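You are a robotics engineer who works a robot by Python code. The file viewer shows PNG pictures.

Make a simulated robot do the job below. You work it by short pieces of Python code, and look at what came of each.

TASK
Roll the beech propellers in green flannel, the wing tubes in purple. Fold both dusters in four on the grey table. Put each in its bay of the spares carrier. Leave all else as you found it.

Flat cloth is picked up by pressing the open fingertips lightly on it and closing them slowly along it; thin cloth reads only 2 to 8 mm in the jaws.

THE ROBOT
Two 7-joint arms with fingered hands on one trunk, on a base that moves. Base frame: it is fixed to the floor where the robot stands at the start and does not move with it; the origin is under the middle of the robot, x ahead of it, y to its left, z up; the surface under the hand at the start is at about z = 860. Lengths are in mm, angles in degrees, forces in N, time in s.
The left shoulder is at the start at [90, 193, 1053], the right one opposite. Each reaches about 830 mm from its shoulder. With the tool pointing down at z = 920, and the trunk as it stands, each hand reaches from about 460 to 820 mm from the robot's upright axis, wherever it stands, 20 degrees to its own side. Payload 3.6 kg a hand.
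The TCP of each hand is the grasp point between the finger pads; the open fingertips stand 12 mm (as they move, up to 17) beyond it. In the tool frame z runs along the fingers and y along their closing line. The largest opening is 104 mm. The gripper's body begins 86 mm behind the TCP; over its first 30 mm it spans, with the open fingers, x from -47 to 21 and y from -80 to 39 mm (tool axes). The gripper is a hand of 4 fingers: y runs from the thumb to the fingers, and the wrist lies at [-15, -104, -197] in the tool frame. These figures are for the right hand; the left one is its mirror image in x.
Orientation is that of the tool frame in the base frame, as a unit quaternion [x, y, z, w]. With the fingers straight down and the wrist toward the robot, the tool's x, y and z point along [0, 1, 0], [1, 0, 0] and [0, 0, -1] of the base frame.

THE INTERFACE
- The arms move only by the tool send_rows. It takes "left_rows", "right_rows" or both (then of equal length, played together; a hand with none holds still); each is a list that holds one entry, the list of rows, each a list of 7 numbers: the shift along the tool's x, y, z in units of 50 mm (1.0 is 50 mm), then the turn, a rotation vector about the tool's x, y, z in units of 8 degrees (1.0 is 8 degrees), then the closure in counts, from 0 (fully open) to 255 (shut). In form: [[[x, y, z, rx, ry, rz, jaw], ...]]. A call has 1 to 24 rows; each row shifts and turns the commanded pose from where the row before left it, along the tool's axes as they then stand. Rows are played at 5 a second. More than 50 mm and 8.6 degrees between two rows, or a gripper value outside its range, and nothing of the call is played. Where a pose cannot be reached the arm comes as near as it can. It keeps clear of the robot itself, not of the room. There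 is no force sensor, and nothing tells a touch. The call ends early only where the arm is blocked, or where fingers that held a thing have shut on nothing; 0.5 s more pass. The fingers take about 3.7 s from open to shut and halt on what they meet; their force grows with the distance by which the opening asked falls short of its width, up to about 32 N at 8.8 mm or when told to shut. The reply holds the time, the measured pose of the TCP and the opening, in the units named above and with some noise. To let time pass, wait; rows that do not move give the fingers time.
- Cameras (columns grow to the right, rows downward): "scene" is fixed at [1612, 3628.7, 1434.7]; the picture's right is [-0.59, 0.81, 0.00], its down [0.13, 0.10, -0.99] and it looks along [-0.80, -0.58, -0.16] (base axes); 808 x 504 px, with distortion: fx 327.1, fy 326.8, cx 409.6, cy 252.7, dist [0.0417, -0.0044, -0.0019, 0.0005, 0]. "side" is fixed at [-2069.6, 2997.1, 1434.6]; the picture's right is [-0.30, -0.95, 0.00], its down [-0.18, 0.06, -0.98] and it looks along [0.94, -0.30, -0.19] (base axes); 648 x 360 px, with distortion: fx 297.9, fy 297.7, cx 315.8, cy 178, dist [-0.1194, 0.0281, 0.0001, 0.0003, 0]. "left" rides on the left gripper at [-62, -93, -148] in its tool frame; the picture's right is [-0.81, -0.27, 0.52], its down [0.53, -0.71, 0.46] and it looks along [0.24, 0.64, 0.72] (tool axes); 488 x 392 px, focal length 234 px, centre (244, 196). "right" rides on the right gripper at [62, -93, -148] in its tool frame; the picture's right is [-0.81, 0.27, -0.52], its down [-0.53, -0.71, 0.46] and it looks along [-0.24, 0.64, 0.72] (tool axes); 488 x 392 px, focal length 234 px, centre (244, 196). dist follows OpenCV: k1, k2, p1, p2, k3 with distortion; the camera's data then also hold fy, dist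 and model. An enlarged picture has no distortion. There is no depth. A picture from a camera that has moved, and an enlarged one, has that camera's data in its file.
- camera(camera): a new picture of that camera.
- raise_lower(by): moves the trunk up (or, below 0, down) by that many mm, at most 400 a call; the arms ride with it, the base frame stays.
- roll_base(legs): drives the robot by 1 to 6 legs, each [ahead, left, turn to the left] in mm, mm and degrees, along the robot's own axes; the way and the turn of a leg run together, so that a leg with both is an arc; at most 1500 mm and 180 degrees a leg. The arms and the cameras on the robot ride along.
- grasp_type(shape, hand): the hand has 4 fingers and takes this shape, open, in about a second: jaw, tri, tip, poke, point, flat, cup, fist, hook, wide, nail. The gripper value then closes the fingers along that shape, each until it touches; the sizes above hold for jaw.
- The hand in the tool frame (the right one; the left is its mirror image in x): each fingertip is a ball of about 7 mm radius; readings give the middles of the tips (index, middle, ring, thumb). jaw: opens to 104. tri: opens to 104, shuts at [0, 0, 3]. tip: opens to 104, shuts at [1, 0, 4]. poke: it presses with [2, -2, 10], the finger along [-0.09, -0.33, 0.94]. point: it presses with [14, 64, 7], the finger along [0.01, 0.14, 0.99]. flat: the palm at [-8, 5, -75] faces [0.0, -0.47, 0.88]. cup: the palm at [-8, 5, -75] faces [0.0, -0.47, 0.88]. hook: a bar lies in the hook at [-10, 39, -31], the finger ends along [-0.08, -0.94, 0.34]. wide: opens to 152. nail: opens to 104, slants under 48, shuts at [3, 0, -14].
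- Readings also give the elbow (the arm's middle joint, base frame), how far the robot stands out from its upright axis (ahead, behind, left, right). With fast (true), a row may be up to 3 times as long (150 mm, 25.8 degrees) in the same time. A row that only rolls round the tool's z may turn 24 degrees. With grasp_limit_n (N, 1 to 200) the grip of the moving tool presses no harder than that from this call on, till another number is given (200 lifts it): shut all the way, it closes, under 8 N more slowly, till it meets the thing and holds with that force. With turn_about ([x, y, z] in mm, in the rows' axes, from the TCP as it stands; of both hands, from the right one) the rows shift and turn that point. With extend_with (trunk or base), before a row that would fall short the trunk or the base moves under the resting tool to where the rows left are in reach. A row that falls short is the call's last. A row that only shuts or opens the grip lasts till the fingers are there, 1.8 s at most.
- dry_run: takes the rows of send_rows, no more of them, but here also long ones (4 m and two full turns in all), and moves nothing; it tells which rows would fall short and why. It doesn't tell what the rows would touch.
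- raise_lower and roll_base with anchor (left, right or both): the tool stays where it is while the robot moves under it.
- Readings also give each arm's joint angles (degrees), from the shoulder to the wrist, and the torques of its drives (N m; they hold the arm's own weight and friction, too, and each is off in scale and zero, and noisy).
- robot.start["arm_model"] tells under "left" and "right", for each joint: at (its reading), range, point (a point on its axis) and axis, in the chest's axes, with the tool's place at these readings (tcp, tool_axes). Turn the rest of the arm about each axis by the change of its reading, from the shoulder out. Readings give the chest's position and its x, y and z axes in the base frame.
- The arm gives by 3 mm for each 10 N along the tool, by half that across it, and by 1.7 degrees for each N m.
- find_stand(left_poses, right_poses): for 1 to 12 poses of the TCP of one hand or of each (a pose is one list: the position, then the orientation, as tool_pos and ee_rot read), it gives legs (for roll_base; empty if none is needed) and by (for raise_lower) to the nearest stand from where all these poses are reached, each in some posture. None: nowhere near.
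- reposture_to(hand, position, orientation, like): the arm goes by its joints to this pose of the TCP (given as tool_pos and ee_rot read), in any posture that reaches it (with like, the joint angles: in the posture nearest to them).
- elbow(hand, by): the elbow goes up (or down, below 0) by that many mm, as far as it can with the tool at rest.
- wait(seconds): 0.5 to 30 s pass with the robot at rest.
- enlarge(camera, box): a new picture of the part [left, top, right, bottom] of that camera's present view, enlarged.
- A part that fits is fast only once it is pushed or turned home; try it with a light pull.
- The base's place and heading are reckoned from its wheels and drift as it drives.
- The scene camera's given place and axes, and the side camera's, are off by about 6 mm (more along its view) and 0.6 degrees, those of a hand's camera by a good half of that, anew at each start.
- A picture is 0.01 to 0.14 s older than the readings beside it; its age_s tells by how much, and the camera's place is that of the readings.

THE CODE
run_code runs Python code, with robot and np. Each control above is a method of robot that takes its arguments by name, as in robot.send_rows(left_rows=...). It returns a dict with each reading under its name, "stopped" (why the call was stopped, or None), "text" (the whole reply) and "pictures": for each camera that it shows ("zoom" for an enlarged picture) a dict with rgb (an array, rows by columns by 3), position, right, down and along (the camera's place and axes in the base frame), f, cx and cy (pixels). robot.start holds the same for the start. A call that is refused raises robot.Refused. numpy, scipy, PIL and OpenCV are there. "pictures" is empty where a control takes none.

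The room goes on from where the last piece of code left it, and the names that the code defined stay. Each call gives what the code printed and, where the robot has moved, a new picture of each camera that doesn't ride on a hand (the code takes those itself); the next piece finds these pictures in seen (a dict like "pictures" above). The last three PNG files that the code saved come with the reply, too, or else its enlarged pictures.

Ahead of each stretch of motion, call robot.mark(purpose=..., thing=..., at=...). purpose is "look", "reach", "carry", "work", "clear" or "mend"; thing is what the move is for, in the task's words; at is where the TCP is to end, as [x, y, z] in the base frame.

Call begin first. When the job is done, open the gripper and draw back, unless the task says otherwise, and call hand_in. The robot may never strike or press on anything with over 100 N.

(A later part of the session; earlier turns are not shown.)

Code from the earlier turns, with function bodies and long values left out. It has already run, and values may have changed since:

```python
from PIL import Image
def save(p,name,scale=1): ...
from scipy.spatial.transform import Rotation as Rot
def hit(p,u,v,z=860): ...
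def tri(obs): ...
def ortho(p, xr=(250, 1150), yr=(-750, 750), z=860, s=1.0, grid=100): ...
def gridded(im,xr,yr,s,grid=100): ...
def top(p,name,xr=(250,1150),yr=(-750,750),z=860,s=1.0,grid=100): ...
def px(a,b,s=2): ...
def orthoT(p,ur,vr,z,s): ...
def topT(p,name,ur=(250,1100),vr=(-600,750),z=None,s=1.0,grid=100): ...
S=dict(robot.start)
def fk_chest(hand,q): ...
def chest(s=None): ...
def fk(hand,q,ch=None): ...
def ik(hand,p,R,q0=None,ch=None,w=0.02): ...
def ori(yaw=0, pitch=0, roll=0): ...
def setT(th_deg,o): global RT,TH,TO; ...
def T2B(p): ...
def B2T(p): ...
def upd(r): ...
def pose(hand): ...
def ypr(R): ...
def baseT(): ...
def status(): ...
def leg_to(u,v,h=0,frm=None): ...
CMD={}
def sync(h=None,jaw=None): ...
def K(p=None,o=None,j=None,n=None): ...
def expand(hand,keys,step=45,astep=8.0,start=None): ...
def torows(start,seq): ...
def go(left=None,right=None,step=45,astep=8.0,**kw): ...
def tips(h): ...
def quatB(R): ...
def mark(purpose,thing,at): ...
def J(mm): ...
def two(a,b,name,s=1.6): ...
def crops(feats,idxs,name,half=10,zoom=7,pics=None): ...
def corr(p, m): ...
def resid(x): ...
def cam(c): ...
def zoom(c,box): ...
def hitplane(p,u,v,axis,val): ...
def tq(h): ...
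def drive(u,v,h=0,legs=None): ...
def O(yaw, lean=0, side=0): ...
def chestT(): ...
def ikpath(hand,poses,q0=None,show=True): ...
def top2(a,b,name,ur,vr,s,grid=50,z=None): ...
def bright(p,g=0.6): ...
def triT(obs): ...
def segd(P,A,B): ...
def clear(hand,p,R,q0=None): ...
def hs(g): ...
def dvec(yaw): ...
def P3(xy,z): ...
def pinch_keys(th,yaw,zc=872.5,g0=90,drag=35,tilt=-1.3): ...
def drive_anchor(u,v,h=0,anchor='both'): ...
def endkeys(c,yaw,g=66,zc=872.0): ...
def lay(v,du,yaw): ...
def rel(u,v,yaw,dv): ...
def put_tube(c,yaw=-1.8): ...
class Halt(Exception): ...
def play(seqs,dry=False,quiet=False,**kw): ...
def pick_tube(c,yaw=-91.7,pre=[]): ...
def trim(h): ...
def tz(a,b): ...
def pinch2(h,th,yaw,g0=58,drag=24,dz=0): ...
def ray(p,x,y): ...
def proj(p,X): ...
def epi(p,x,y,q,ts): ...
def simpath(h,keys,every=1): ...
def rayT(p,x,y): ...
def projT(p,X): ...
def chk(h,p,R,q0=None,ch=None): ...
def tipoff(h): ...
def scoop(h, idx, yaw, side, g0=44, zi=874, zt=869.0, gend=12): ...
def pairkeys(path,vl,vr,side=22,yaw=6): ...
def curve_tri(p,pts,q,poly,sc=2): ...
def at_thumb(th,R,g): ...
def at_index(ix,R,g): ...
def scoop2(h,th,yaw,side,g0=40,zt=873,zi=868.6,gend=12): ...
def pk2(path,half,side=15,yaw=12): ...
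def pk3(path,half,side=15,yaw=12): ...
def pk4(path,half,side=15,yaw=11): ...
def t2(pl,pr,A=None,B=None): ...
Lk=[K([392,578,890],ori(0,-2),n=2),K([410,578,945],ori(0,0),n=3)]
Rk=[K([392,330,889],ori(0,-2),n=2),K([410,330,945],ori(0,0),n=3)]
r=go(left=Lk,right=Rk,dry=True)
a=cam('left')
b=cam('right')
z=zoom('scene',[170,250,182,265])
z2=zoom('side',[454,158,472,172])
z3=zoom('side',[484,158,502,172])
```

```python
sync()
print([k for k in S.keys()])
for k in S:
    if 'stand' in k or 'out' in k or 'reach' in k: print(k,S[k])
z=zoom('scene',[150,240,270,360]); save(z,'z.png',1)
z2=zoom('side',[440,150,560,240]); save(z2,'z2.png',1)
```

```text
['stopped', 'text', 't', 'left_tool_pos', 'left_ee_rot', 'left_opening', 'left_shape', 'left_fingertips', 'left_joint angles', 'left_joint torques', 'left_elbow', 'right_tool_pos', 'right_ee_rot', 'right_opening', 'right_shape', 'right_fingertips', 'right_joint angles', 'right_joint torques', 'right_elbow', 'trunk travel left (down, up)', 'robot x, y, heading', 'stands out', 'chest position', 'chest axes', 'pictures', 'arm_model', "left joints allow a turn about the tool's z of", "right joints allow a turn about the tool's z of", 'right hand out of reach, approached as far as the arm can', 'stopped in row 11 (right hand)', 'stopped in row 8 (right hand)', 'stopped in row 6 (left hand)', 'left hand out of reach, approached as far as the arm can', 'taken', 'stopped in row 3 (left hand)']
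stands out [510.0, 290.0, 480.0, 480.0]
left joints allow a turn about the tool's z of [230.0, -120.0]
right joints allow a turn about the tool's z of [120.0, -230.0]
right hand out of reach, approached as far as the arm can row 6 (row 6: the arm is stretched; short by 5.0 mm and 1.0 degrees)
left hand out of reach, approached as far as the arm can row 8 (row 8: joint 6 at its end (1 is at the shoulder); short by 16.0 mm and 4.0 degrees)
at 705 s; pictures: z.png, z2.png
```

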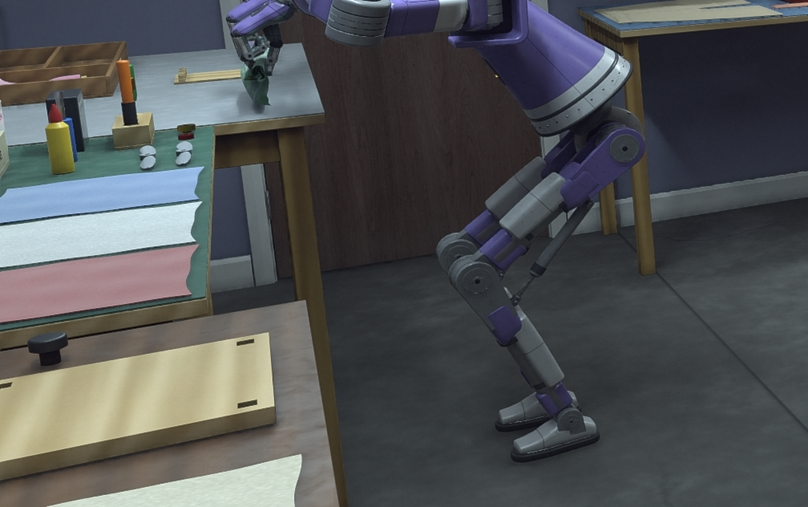

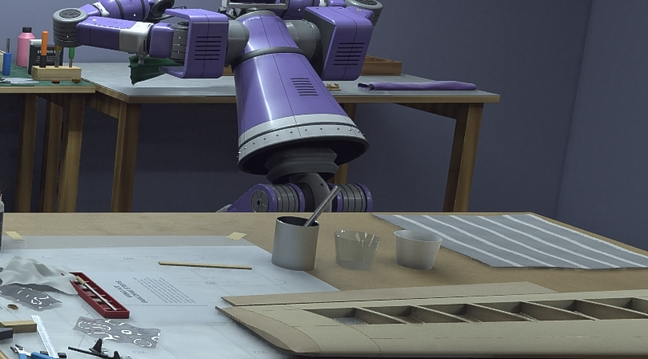

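```python
def hitplane(p,x,y,ax,val):
    o,d=rayT(p,x,y); t=(val-o[ax])/d[ax]; return (o+t*d).round(0)
print('left leg top',triT([(z,292,135),(z2,128,105)]))
for px in [(292,135),(310,300),(335,470)]: print('scene left leg',hitplane(z,*px,1,585))
for px in [(128,105),(122,205)]: print('side left leg',hitplane(z2,*px,1,585),hitplane(z2,*px,0,350))
for px in [(470,105),(457,205),(481,105),(468,205),(459,105),(446,205)]: print('side right leg',hitplane(z2,*px,0,365),hitplane(z2,*px,0,345))
print('table right front corner',hitplane(z2,500,95,2,861), 'left',hitplane(z2,128,96,2,861))
for px in [(437,250),(448,280),(512,455),(497,428),(598,440)]: print('robot',hitplane(z,*px,1,458+90),hitplane(z,*px,1,458-90),hitplane(z,*px,2,0))
```

```text
left leg top (array([354.7, 652.6, 828.8]), array([7.8, 7.8]))
scene left leg [352. 585. 808.]
scene left leg [353. 585. 459.]
scene left leg [344. 585.  81.]
side left leg [490. 585. 811.] [350. 654. 837.]
side left leg [470. 585. 493.] [350. 644. 527.]
side right leg [ 365. -387.  834.] [ 345. -371.  838.]
side right leg [ 365. -394.  522.] [ 345. -378.  527.]
side right leg [ 365. -421.  834.] [ 345. -404.  838.]
side right leg [ 365. -428.  522.] [ 345. -411.  527.]
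side right leg [ 365. -354.  834.] [ 345. -338.  838.]
side right leg [ 365. -360.  522.] [ 345. -344.  527.]
table right front corner [ 386. -491.  861.] left [372. 646. 861.]
robot [114. 548. 512.] [ 97. 368. 463.] [  -70. -1339.     0.]
robot [ 99. 548. 441.] [ 81. 368. 388.] [ -55. -960.    0.]
robot [  6. 548.   5.] [-17. 368. -71.] [  4. 537.   0.]
robot [ 31. 548.  77.] [  9. 368.   5.] [  7. 355.   0.]
robot [-176.  548.   -9.] [-209.  368.  -86.] [-172.  570.    0.]
at 705 s; pictures: none, as the robot has not moved
```

```python
Lk=[K([450,565,990],ori(0,0),n=3),K([530,526,1008],ori(0,0),n=4)]; Rk=[K([449,318.5,990],ori(0,0),n=3),K([528,279.5,1008],ori(0,0),n=4)]
r=go(left=Lk,right=Rk,dry=True); assert 'every row' in r['text']
mark('carry','green roll',[725,-104,1008])
go(left=Lk,right=Rk)
print(S['left_opening'],S['right_opening'])
assert S['left_opening']>2 and S['right_opening']>2
drive(145,-170,0)
a=cam('left');b=cam('right')
two(a,b,'h.png')
top2(a,b,'t.png',(620,940),((-260,0),(-460,-200)),2.4,z=907)
z=zoom('scene',[112,232,152,266]); save(z,'z.png',1)
```

```text
every row is in reach
left fingertips at the last pose, as now bent (base frame): [[666.0, 336.0, 1005.0], [664.0, 350.0, 1066.0], [667.0, 367.0, 1074.0], [653.0, 344.0, 1006.0]]
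right fingertips at the last pose, as now bent (base frame): [[595.0, 106.0, 1004.0], [583.0, 100.0, 1066.0], [576.0, 85.0, 1073.0], [579.0, 110.0, 1006.0]]
left [ 529.   525.5 1007.6] [-0.1 -0.  -0.2] err [-1.  -0.5 -0.4] 0.2 open 4.3 q [134, 32, -72, 100, 66, -96, 64]
right [ 528.1  278.8 1007.8] [ 0.1  0.1 -0.2] err [ 0.1 -0.7 -0.2] 0.2 open 6.1 q [141, 48, -82, 103, 75, -85, 54]
4.3 6.1
t 727.9 stopped None base [ 136.9 -163.3    0.4] chest [ 214. -166. 1063.]
left [ 721.   -91.6 1007.5] [ 0.8 -0.  -0.2] open 4.3 tip q [133, 32, -72, 100, 66, -96, 64] elb [ 505.  169. 1100.]
right [ 724.1 -338.2 1007.4] [ 0.9  0.2 -0.3] open 6.1 tip q [141, 48, -82, 103, 75, -85, 54] elb [ 452. -572. 1116.]
at 728 s; pictures: scene, side, h.png, t.png, z.png
```

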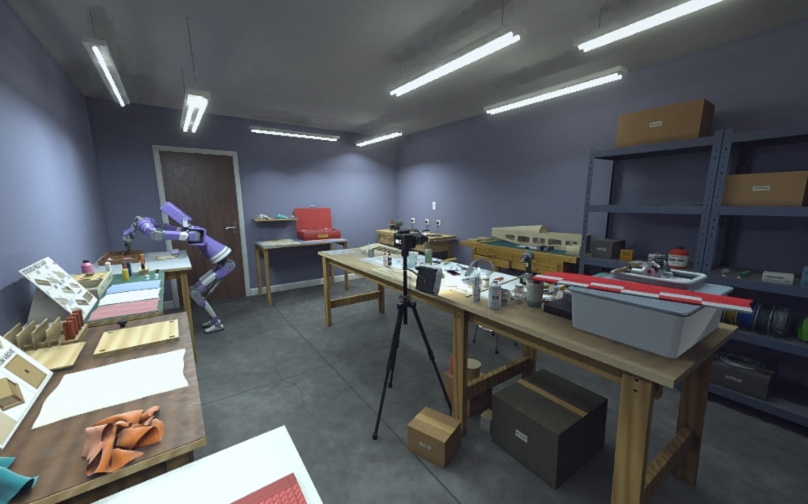

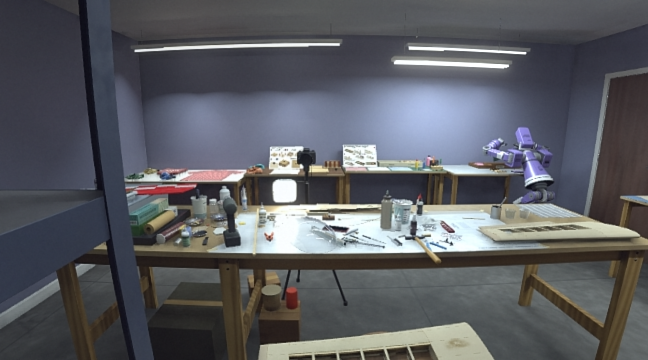

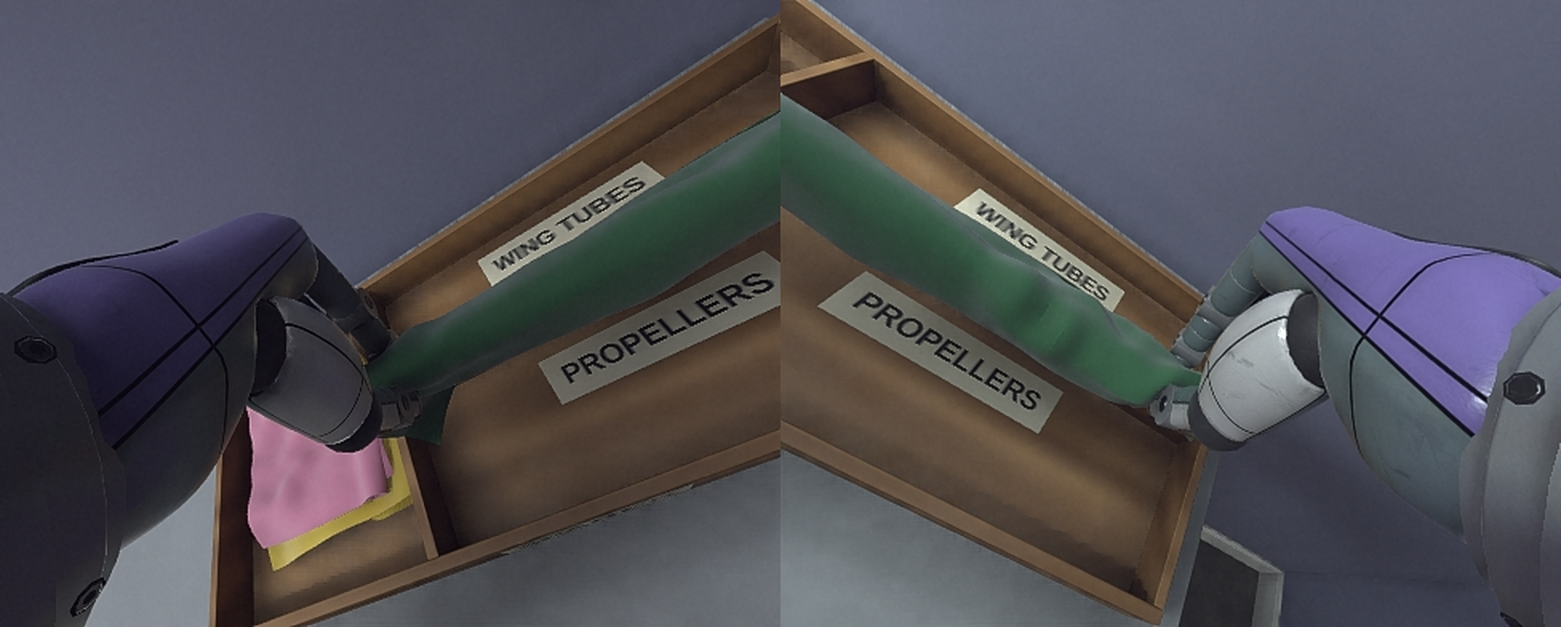

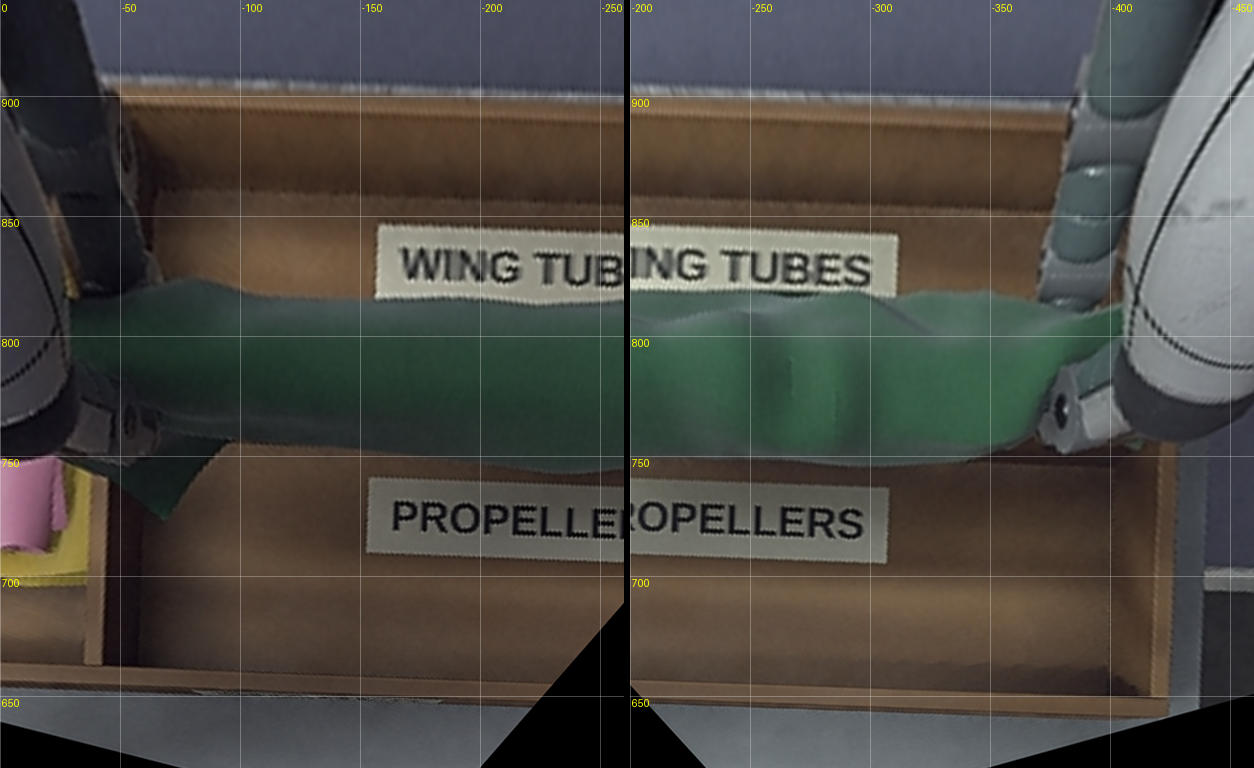

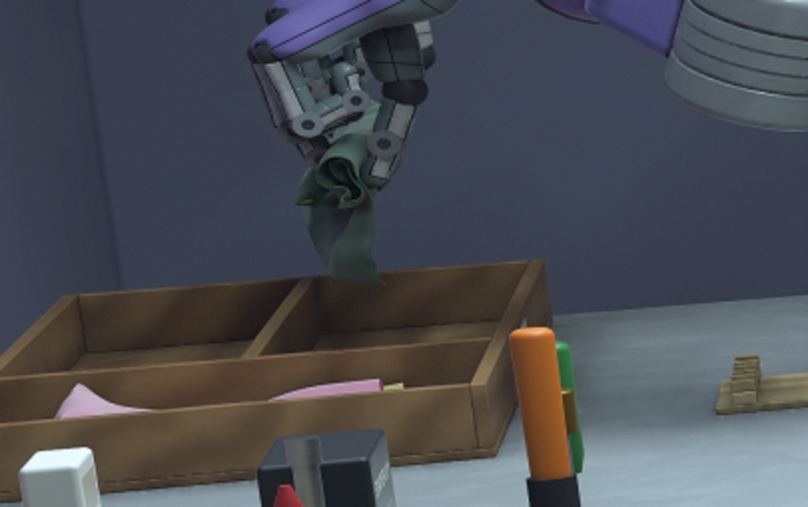

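```python
z=zoom('scene',[122,240,134,254]); 
im=Image.fromarray(z['rgb']); save(z,'z.png',1)
z2=zoom('side',[478,152,512,174]); save(z2,'z2.png',1)
top2(a,b,'t.png',(630,810),((-130,0),(-440,-310)),4,z=907)
```

```text
at 728 s; pictures: z.png, z2.png, t.png
```

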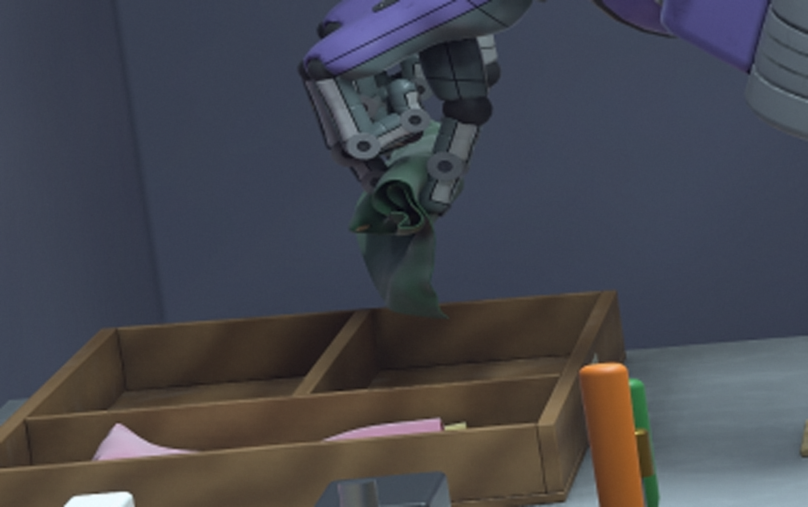

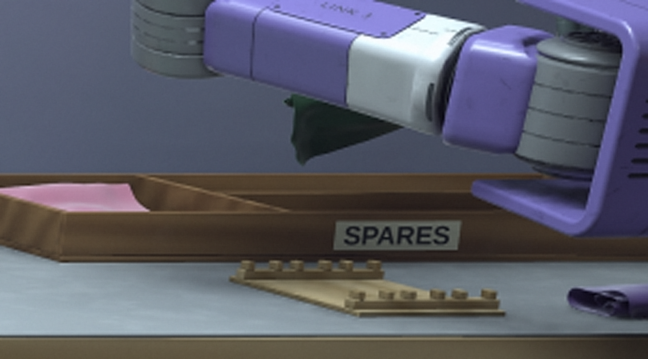

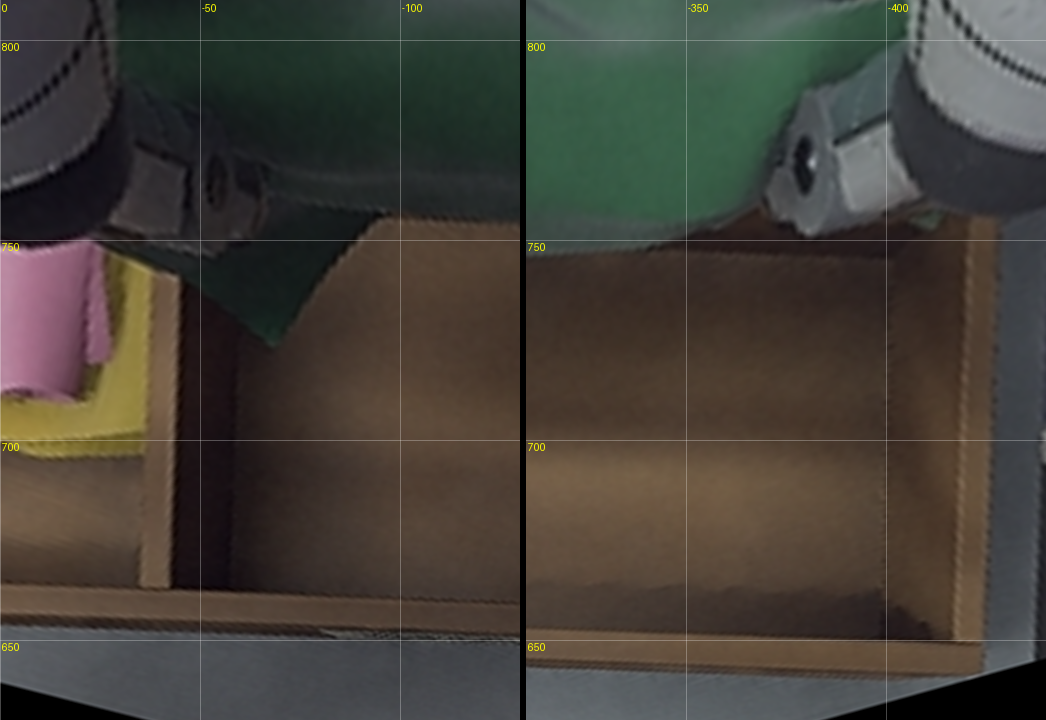

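```python
def gk(path,vc=-231,half=123.3,psi=-1.9):
    L=[];R=[]
    for u,z,pt,j,n in path:
        Z=Rot.from_euler('z',psi,degrees=True).as_matrix(); d=Z@np.array([0,half,0]); c=np.array([u,vc,z],float)
        L.append(K(c+d,ori(psi,pt),j,n)); R.append(K(c-d,ori(psi,pt),j,n))
    return L,R
L,R_=gk([(750,965,0,None,3),(753,938,0,None,2),(727,917,2,None,3),(704,899,8,None,3),(693,885,18,None,3)])
r=go(left=L,right=R_,dry=True); assert 'every row' in r['text']
mark('carry','green roll',[697,-108,885])
go(left=L[:4],right=R_[:4])
a=cam('left');b=cam('right')
two(a,b,'h.png')
z=zoom('scene',[118,240,142,262]); save(z,'z.png',1)
top2(a,b,'t.png',(630,810),((-260,-20),(-440,-200)),2.8,z=875)
```

```text
every row is in reach
left fingertips at the last pose, as now bent (base frame): [[634.0, -318.0, 881.0], [650.0, -310.0, 941.0], [656.0, -294.0, 949.0], [622.0, -310.0, 887.0]]
right fingertips at the last pose, as now bent (base frame): [[556.0, -546.0, 879.0], [562.0, -559.0, 941.0], [557.0, -574.0, 948.0], [541.0, -542.0, 886.0]]
left [ 707.7 -107.9  899.2] [-1.8  8.  -0.1] err [-0.4 -0.1  0.2] 0.1 open 4.3 q [124, 31, -77, 102, 64, -91, 66]
right [ 700.  -354.6  899.2] [-1.9  8.1 -0.2] err [ 0.1 -0.4  0.2] 0.2 open 6.1 q [131, 53, -86, 109, 71, -81, 59]
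at 731 s; pictures: scene, side, h.png, z.png, t.png
```

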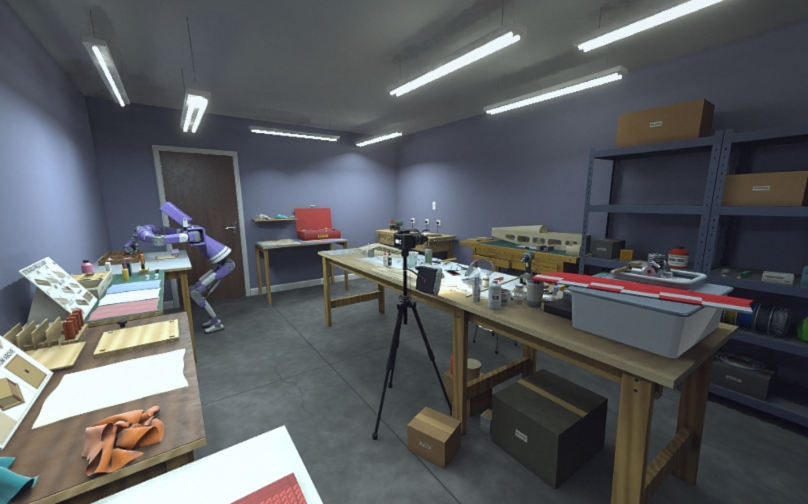

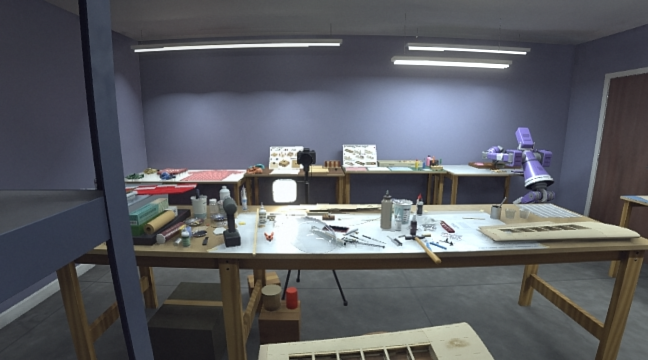

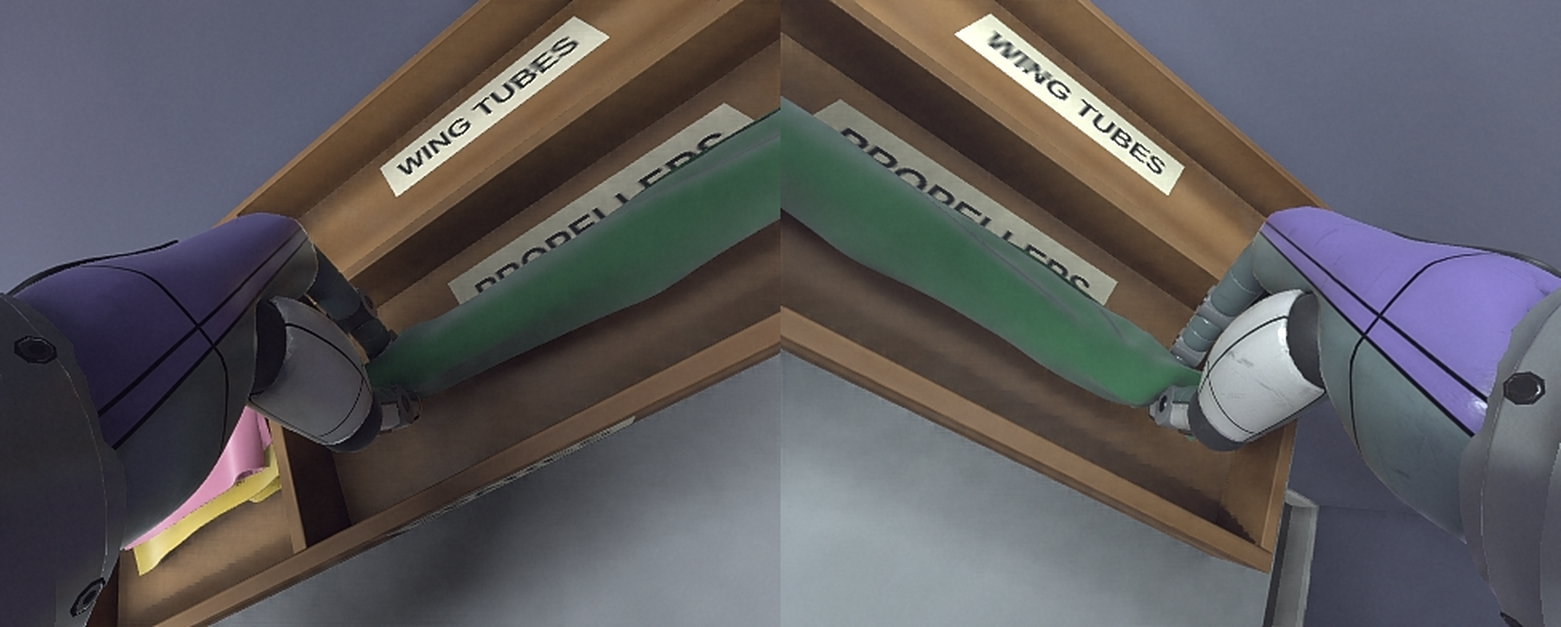

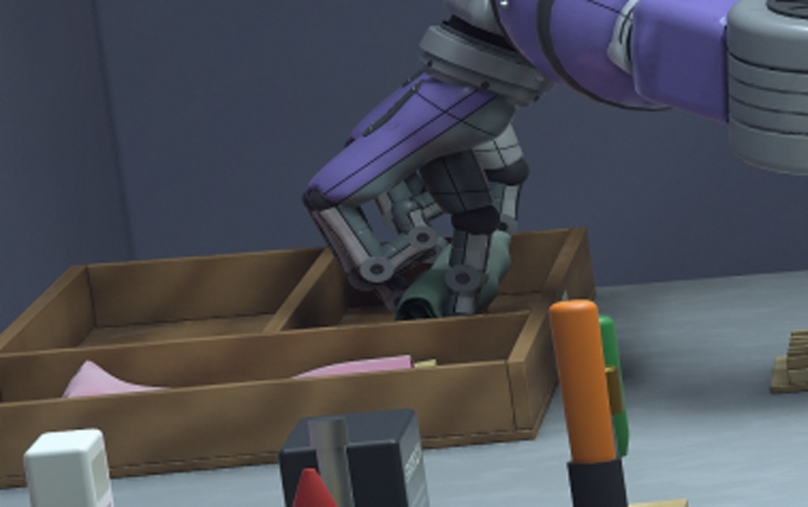

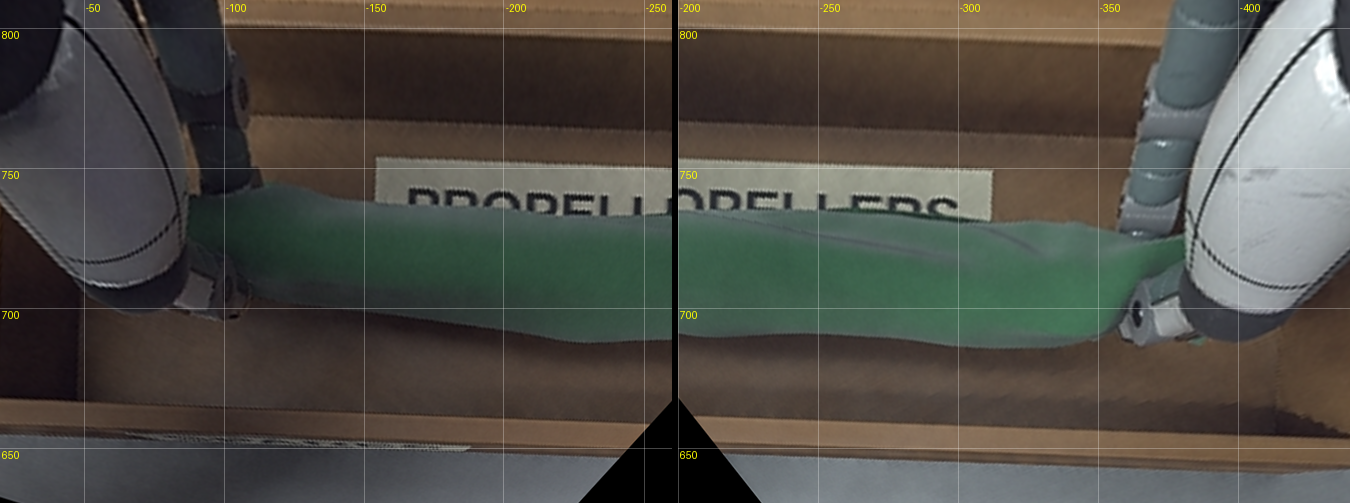

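```python
L,R_=gk([(694,883,18,None,3),(700,883,12,J(22),3),(706,884,6,J(40),3),(706,915,3,J(46),2),(700,990,0,J(50),3)])
r=go(left=L,right=R_,dry=True); assert 'every row' in r['text']
mark('carry','green roll',[698,-108,883])
go(left=L[:1],right=R_[:1])
mark('clear','green roll',[704,-108,990])
go(left=L[1:],right=R_[1:])
a=cam('left');b=cam('right')
two(a,b,'h.png')
z=zoom('scene',[118,240,142,262]); save(z,'z.png',1)
top2(a,b,'t.png',(630,810),((-260,-20),(-440,-200)),2.8,z=878)
```

```text
every row is in reach
left fingertips at the last pose, as now bent (base frame): [[642.0, -321.0, 988.0], [640.0, -306.0, 1049.0], [643.0, -289.0, 1057.0], [629.0, -312.0, 989.0]]
right fingertips at the last pose, as now bent (base frame): [[564.0, -549.0, 986.0], [551.0, -555.0, 1048.0], [544.0, -569.0, 1055.0], [548.0, -544.0, 988.0]]
left [ 697.6 -108.   884.5] [-1.9 18.  -0.2] err [-0.5 -0.3  1.5] 0.2 open 4.3 q [122, 29, -76, 95, 72, -94, 61]
right [ 689.5 -355.1  884.2] [-2.  17.9  0.1] err [-0.4 -0.9  1.2] 0.2 open 5.5 q [130, 50, -86, 102, 79, -85, 54]
left [ 703.7 -108.   990.3] [-1.9 -0.1 -0.1] err [-0.3 -0.2  0.3] 0.1 open 49.6 q [131, 31, -72, 105, 65, -96, 66]
right [ 695.6 -354.4  990.3] [-2.1 -0.2 -0.1] err [-0.3 -0.2  0.3] 0.3 open 49.6 q [140, 54, -82, 112, 73, -86, 60]
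at 738 s; pictures: scene, side, h.png, z.png, t.png
```

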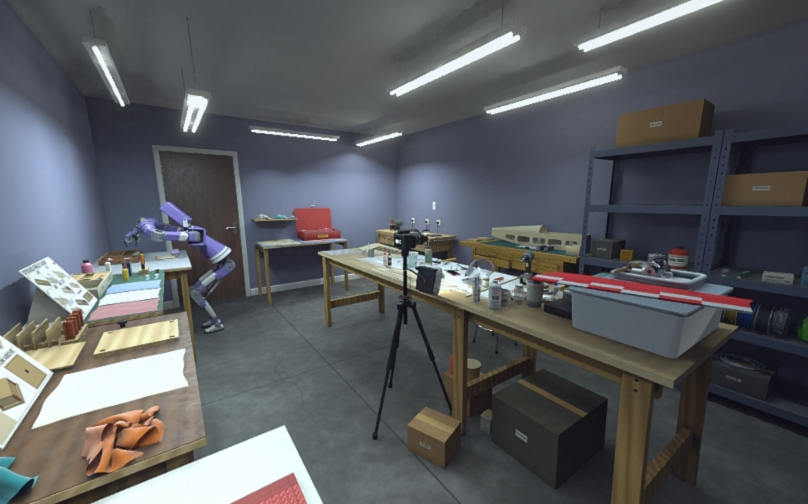

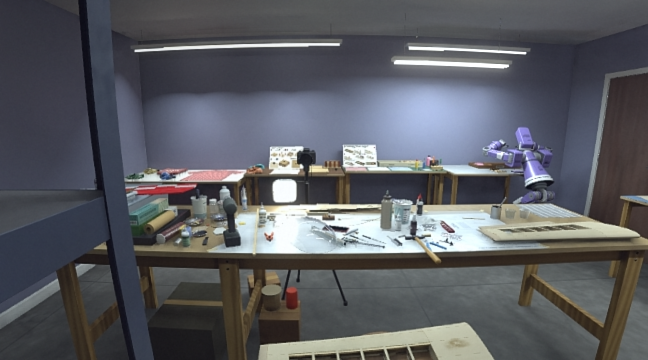

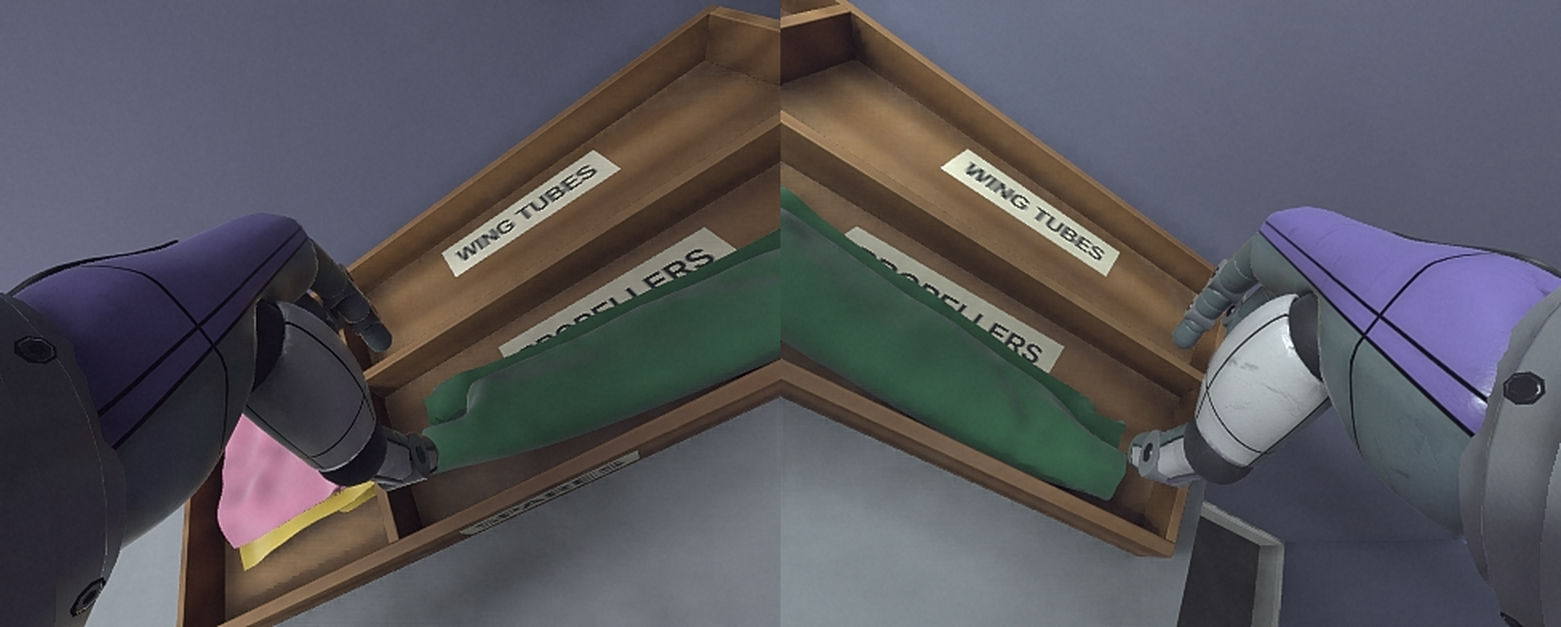

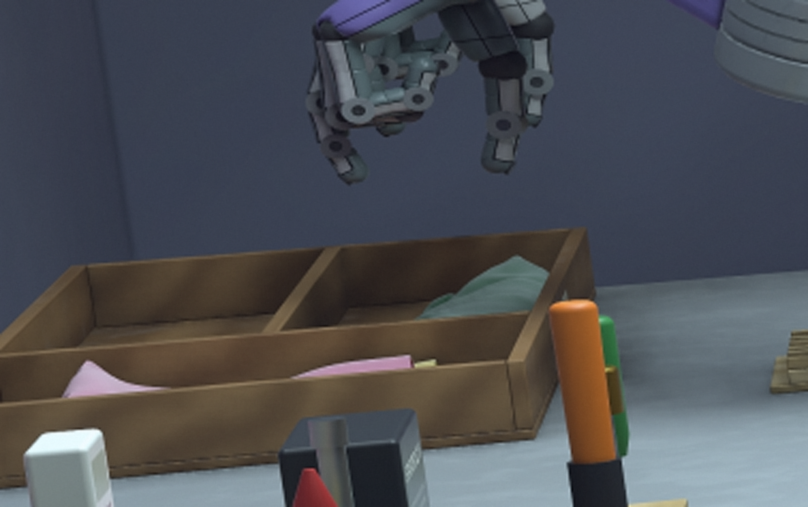

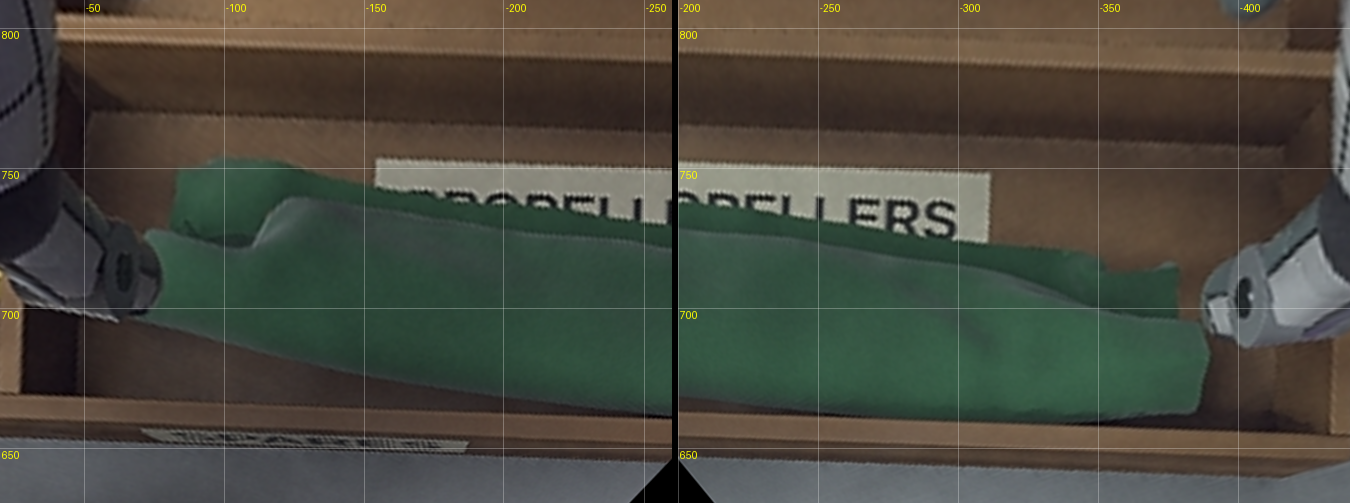

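```python
za=zoom('left',[235,205,345,315]); zb=zoom('right',[130,220,240,330])
two(za,zb,'h.png')
z2=zoom('side',[505,155,550,180]); save(z2,'z2.png',1)
z=zoom('scene',[160,243,196,266]); save(z,'z.png',1)
```

```text
at 738 s; pictures: h.png, z2.png, z.png
```

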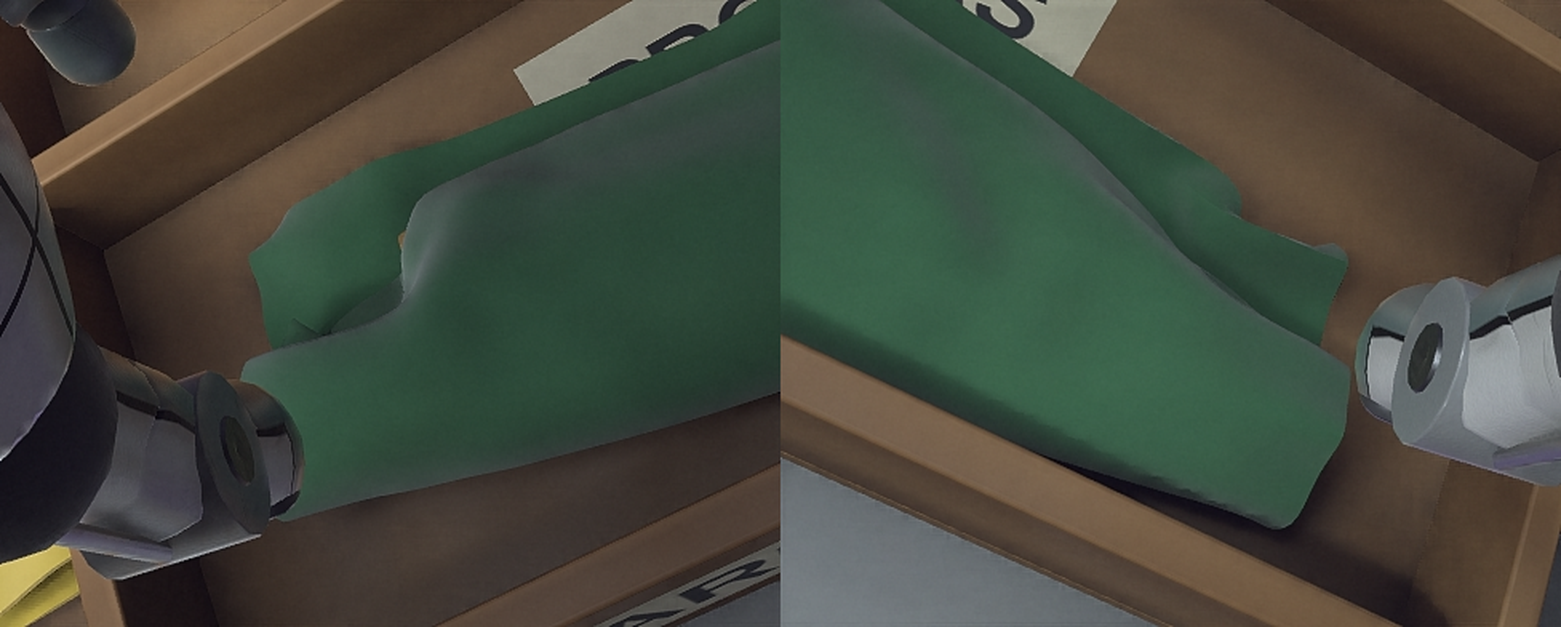

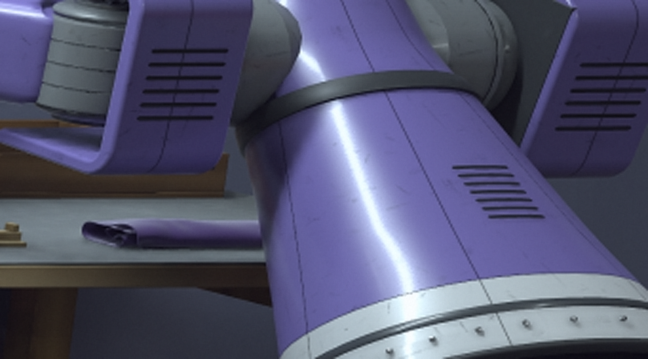

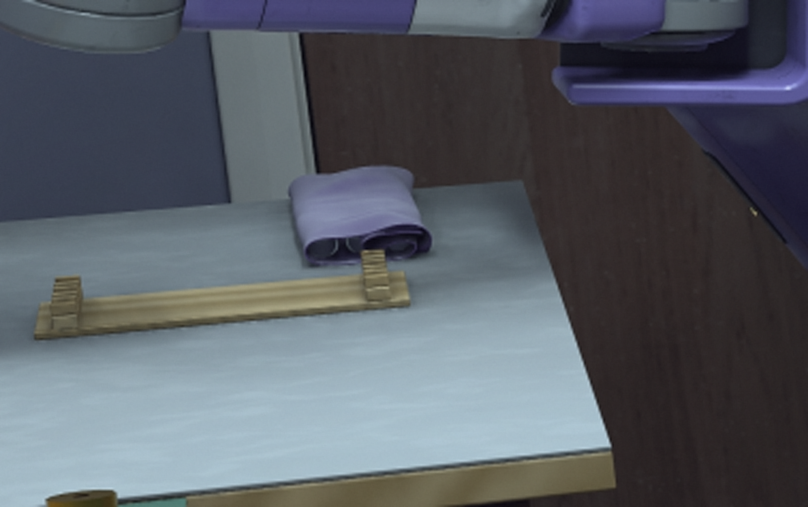

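```python
mark('reach','purple roll',[393,-270,965])
drive(-80,-70,0)
upd(robot.grasp_type(shape='tri',hand='right')); CMD['right'][2]=0
Lk=[K([470,110,1000],ori(-15,0),n=6)]; Rk=[K([420,-268,975],ori(0,0),0,n=3),K([392,-268,960],ori(0,0),J(80),n=3)]
r=go(left=Lk,right=Rk,dry=True); assert 'every row' in r['text']
go(left=Lk,right=Rk)
a=cam('left');b=cam('right')
two(a,b,'h.png')
top2(a,b,'t.png',(300,500),((-300,-60),(-460,-100)),2.4,z=872)
```

```text
t 740.1 stopped None base [-71.3 -75.3   0. ] chest [-1.000e+00 -7.400e+01  1.063e+03]
left [488.9 -20.9 990.3] [-2.5 -0.1 -0.2] open 49.6 tip q [131, 31, -72, 105, 65, -96, 66] elb [ 296.  256. 1089.]
right [ 478.3 -267.3  990.6] [-2.6 -0.2 -0.1] open 49.6 tip q [140, 54, -82, 112, 73, -86, 60] elb [ 212. -503. 1107.]
every row is in reach
left fingertips at the last pose, as now bent (base frame): [[509.0, -53.0, 996.0], [483.0, -27.0, 1047.0], [489.0, -12.0, 1056.0], [454.0, -19.0, 997.0]]
right fingertips at the last pose, as now bent (base frame): [[352.0, -383.0, 957.0], [346.0, -400.0, 956.0], [280.0, -396.0, 1015.0], [238.0, -356.0, 959.0]]
left [ 469.9  110.  1000.1] [-14.9  -0.1  -0.1] err [-0.1 -0.   0.1] 0.2 open 49.6 q [127, 55, -64, 112, 77, -87, 40]
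right [ 392.4 -268.4  959.6] [ 0.  -0.1  0.2] err [ 0.4 -0.4 -0.4] 0.2 open 82.1 q [137, 65, -80, 133, 74, -88, 67]
at 743 s; pictures: scene, side, h.png, t.png
```

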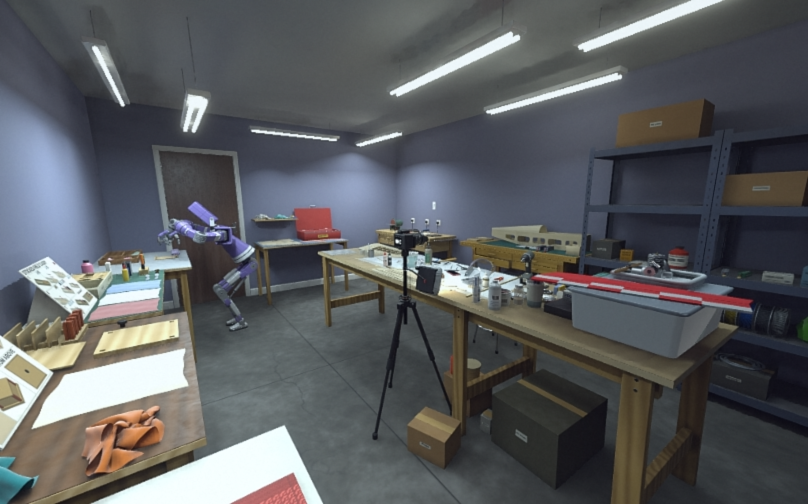

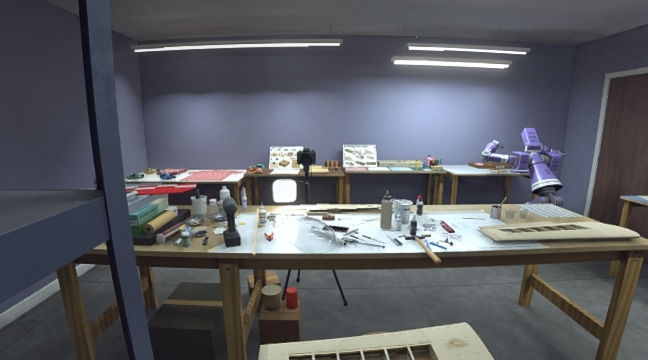

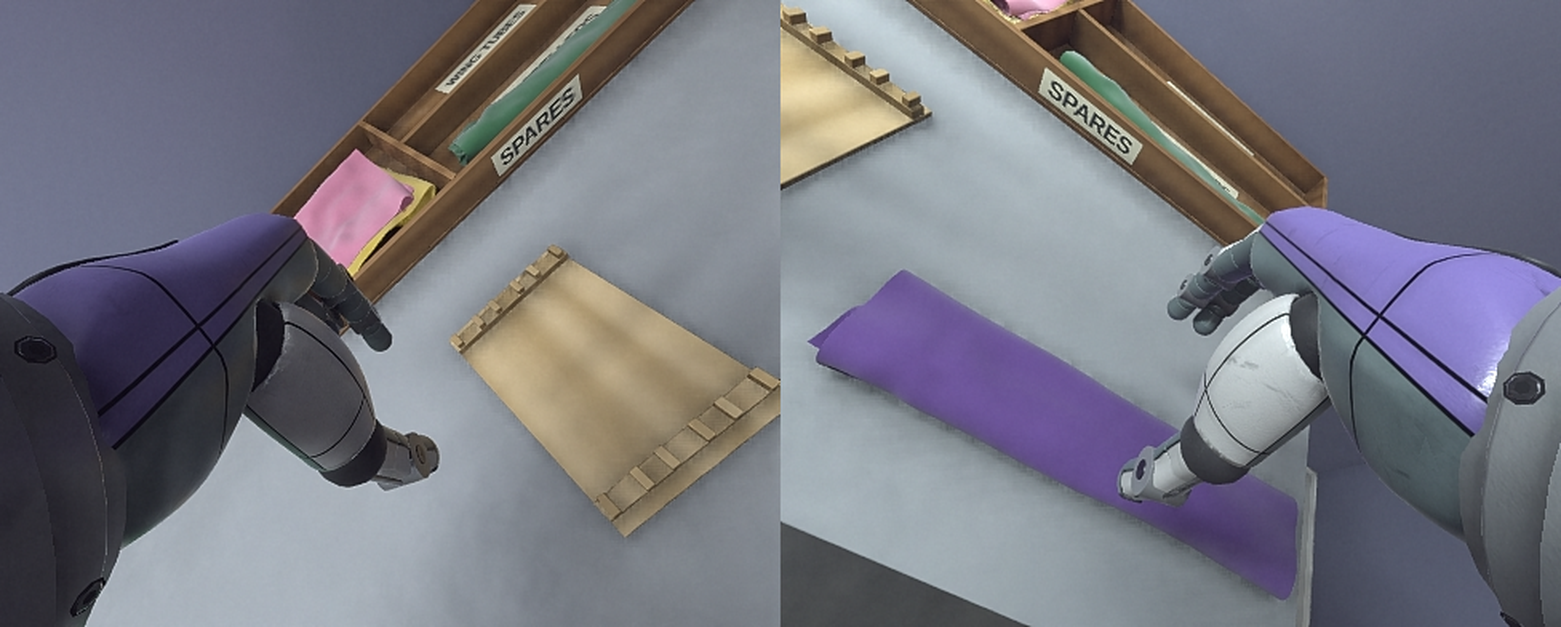

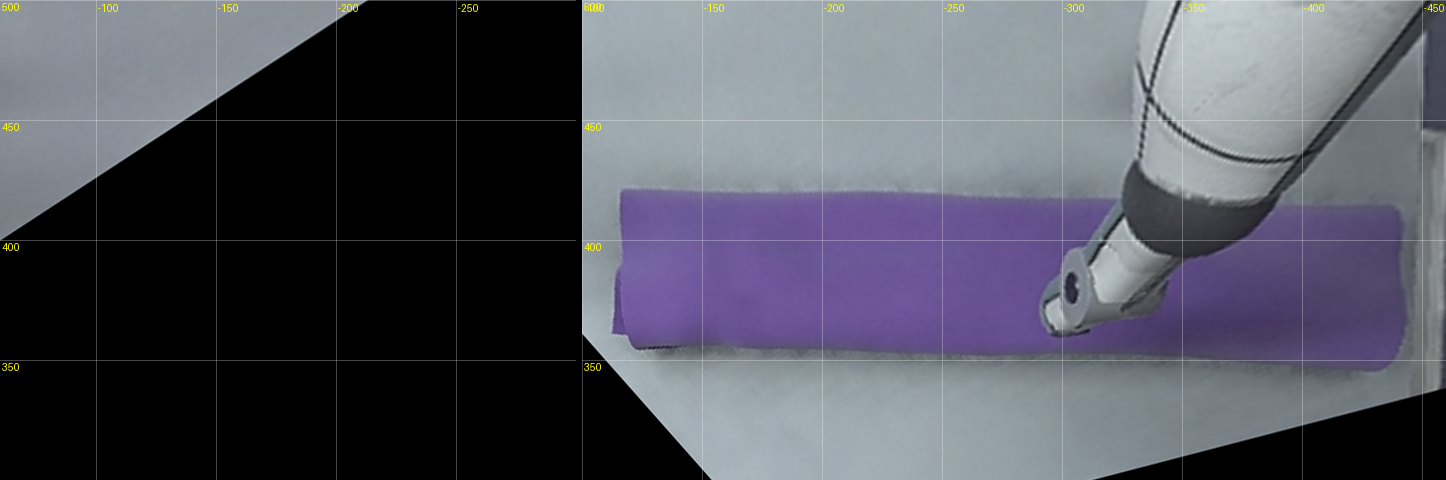

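```python
c=(384.5,-275); yw=-1.4
chk('right',P3(c,872),ori(yw))
Rk=[K(P3(c,905),(yw,0),J(78),n=2),K(P3(c,882),(yw,0),n=2),K(P3(c,872.5),(yw,0),n=2),K(j=J(50),n=5),K(j=J(20),n=5),K(j=255)]
r=go(right=Rk,dry=True); assert 'every row' in r['text']
mark('reach','purple roll',P3(c,872.5))
go(right=Rk[:3])
print(tips('right').round(1))
b=cam('right'); save(b,'b.png',1.6)
go(right=Rk[3:],grasp_limit_n=10)
b2=cam('right'); two(b,b2,'h.png')
z=zoom('scene',[162,243,190,262]); save(z,'z.png',1)
z2=zoom('side',[500,155,545,180]); save(z2,'z2.png',1)
```

```text
right [384.5, -275, 872] [126.  69. -87. 139.  58. -81.  73.] 0.0 0.0
every row is in reach
right fingertips at the last pose, as now bent (base frame): [[332.0, -386.0, 867.0], [327.0, -402.0, 868.0], [270.0, -400.0, 928.0], [243.0, -364.0, 868.0]]
right [ 384.6 -274.8  872.5] [-1.3  0.   0.2] err [0.1 0.2 0. ] 0.2 open 80.0 q [128, 69, -89, 139, 58, -80, 74]
[[ 431.1 -268.3  868.4]
 [ 429.8 -284.   868.8]
 [ 377.6 -300.2  927.1]
 [ 337.3 -273.9  869.5]]
right [ 384.7 -274.8  871.8] [-1.3 -0.1  0.2] err [ 0.2  0.2 -0.7] 0.2 open 21.2 q [128, 69, -89, 139, 58, -80, 74]
at 749 s; pictures: scene, side, h.png, z.png, z2.png
```

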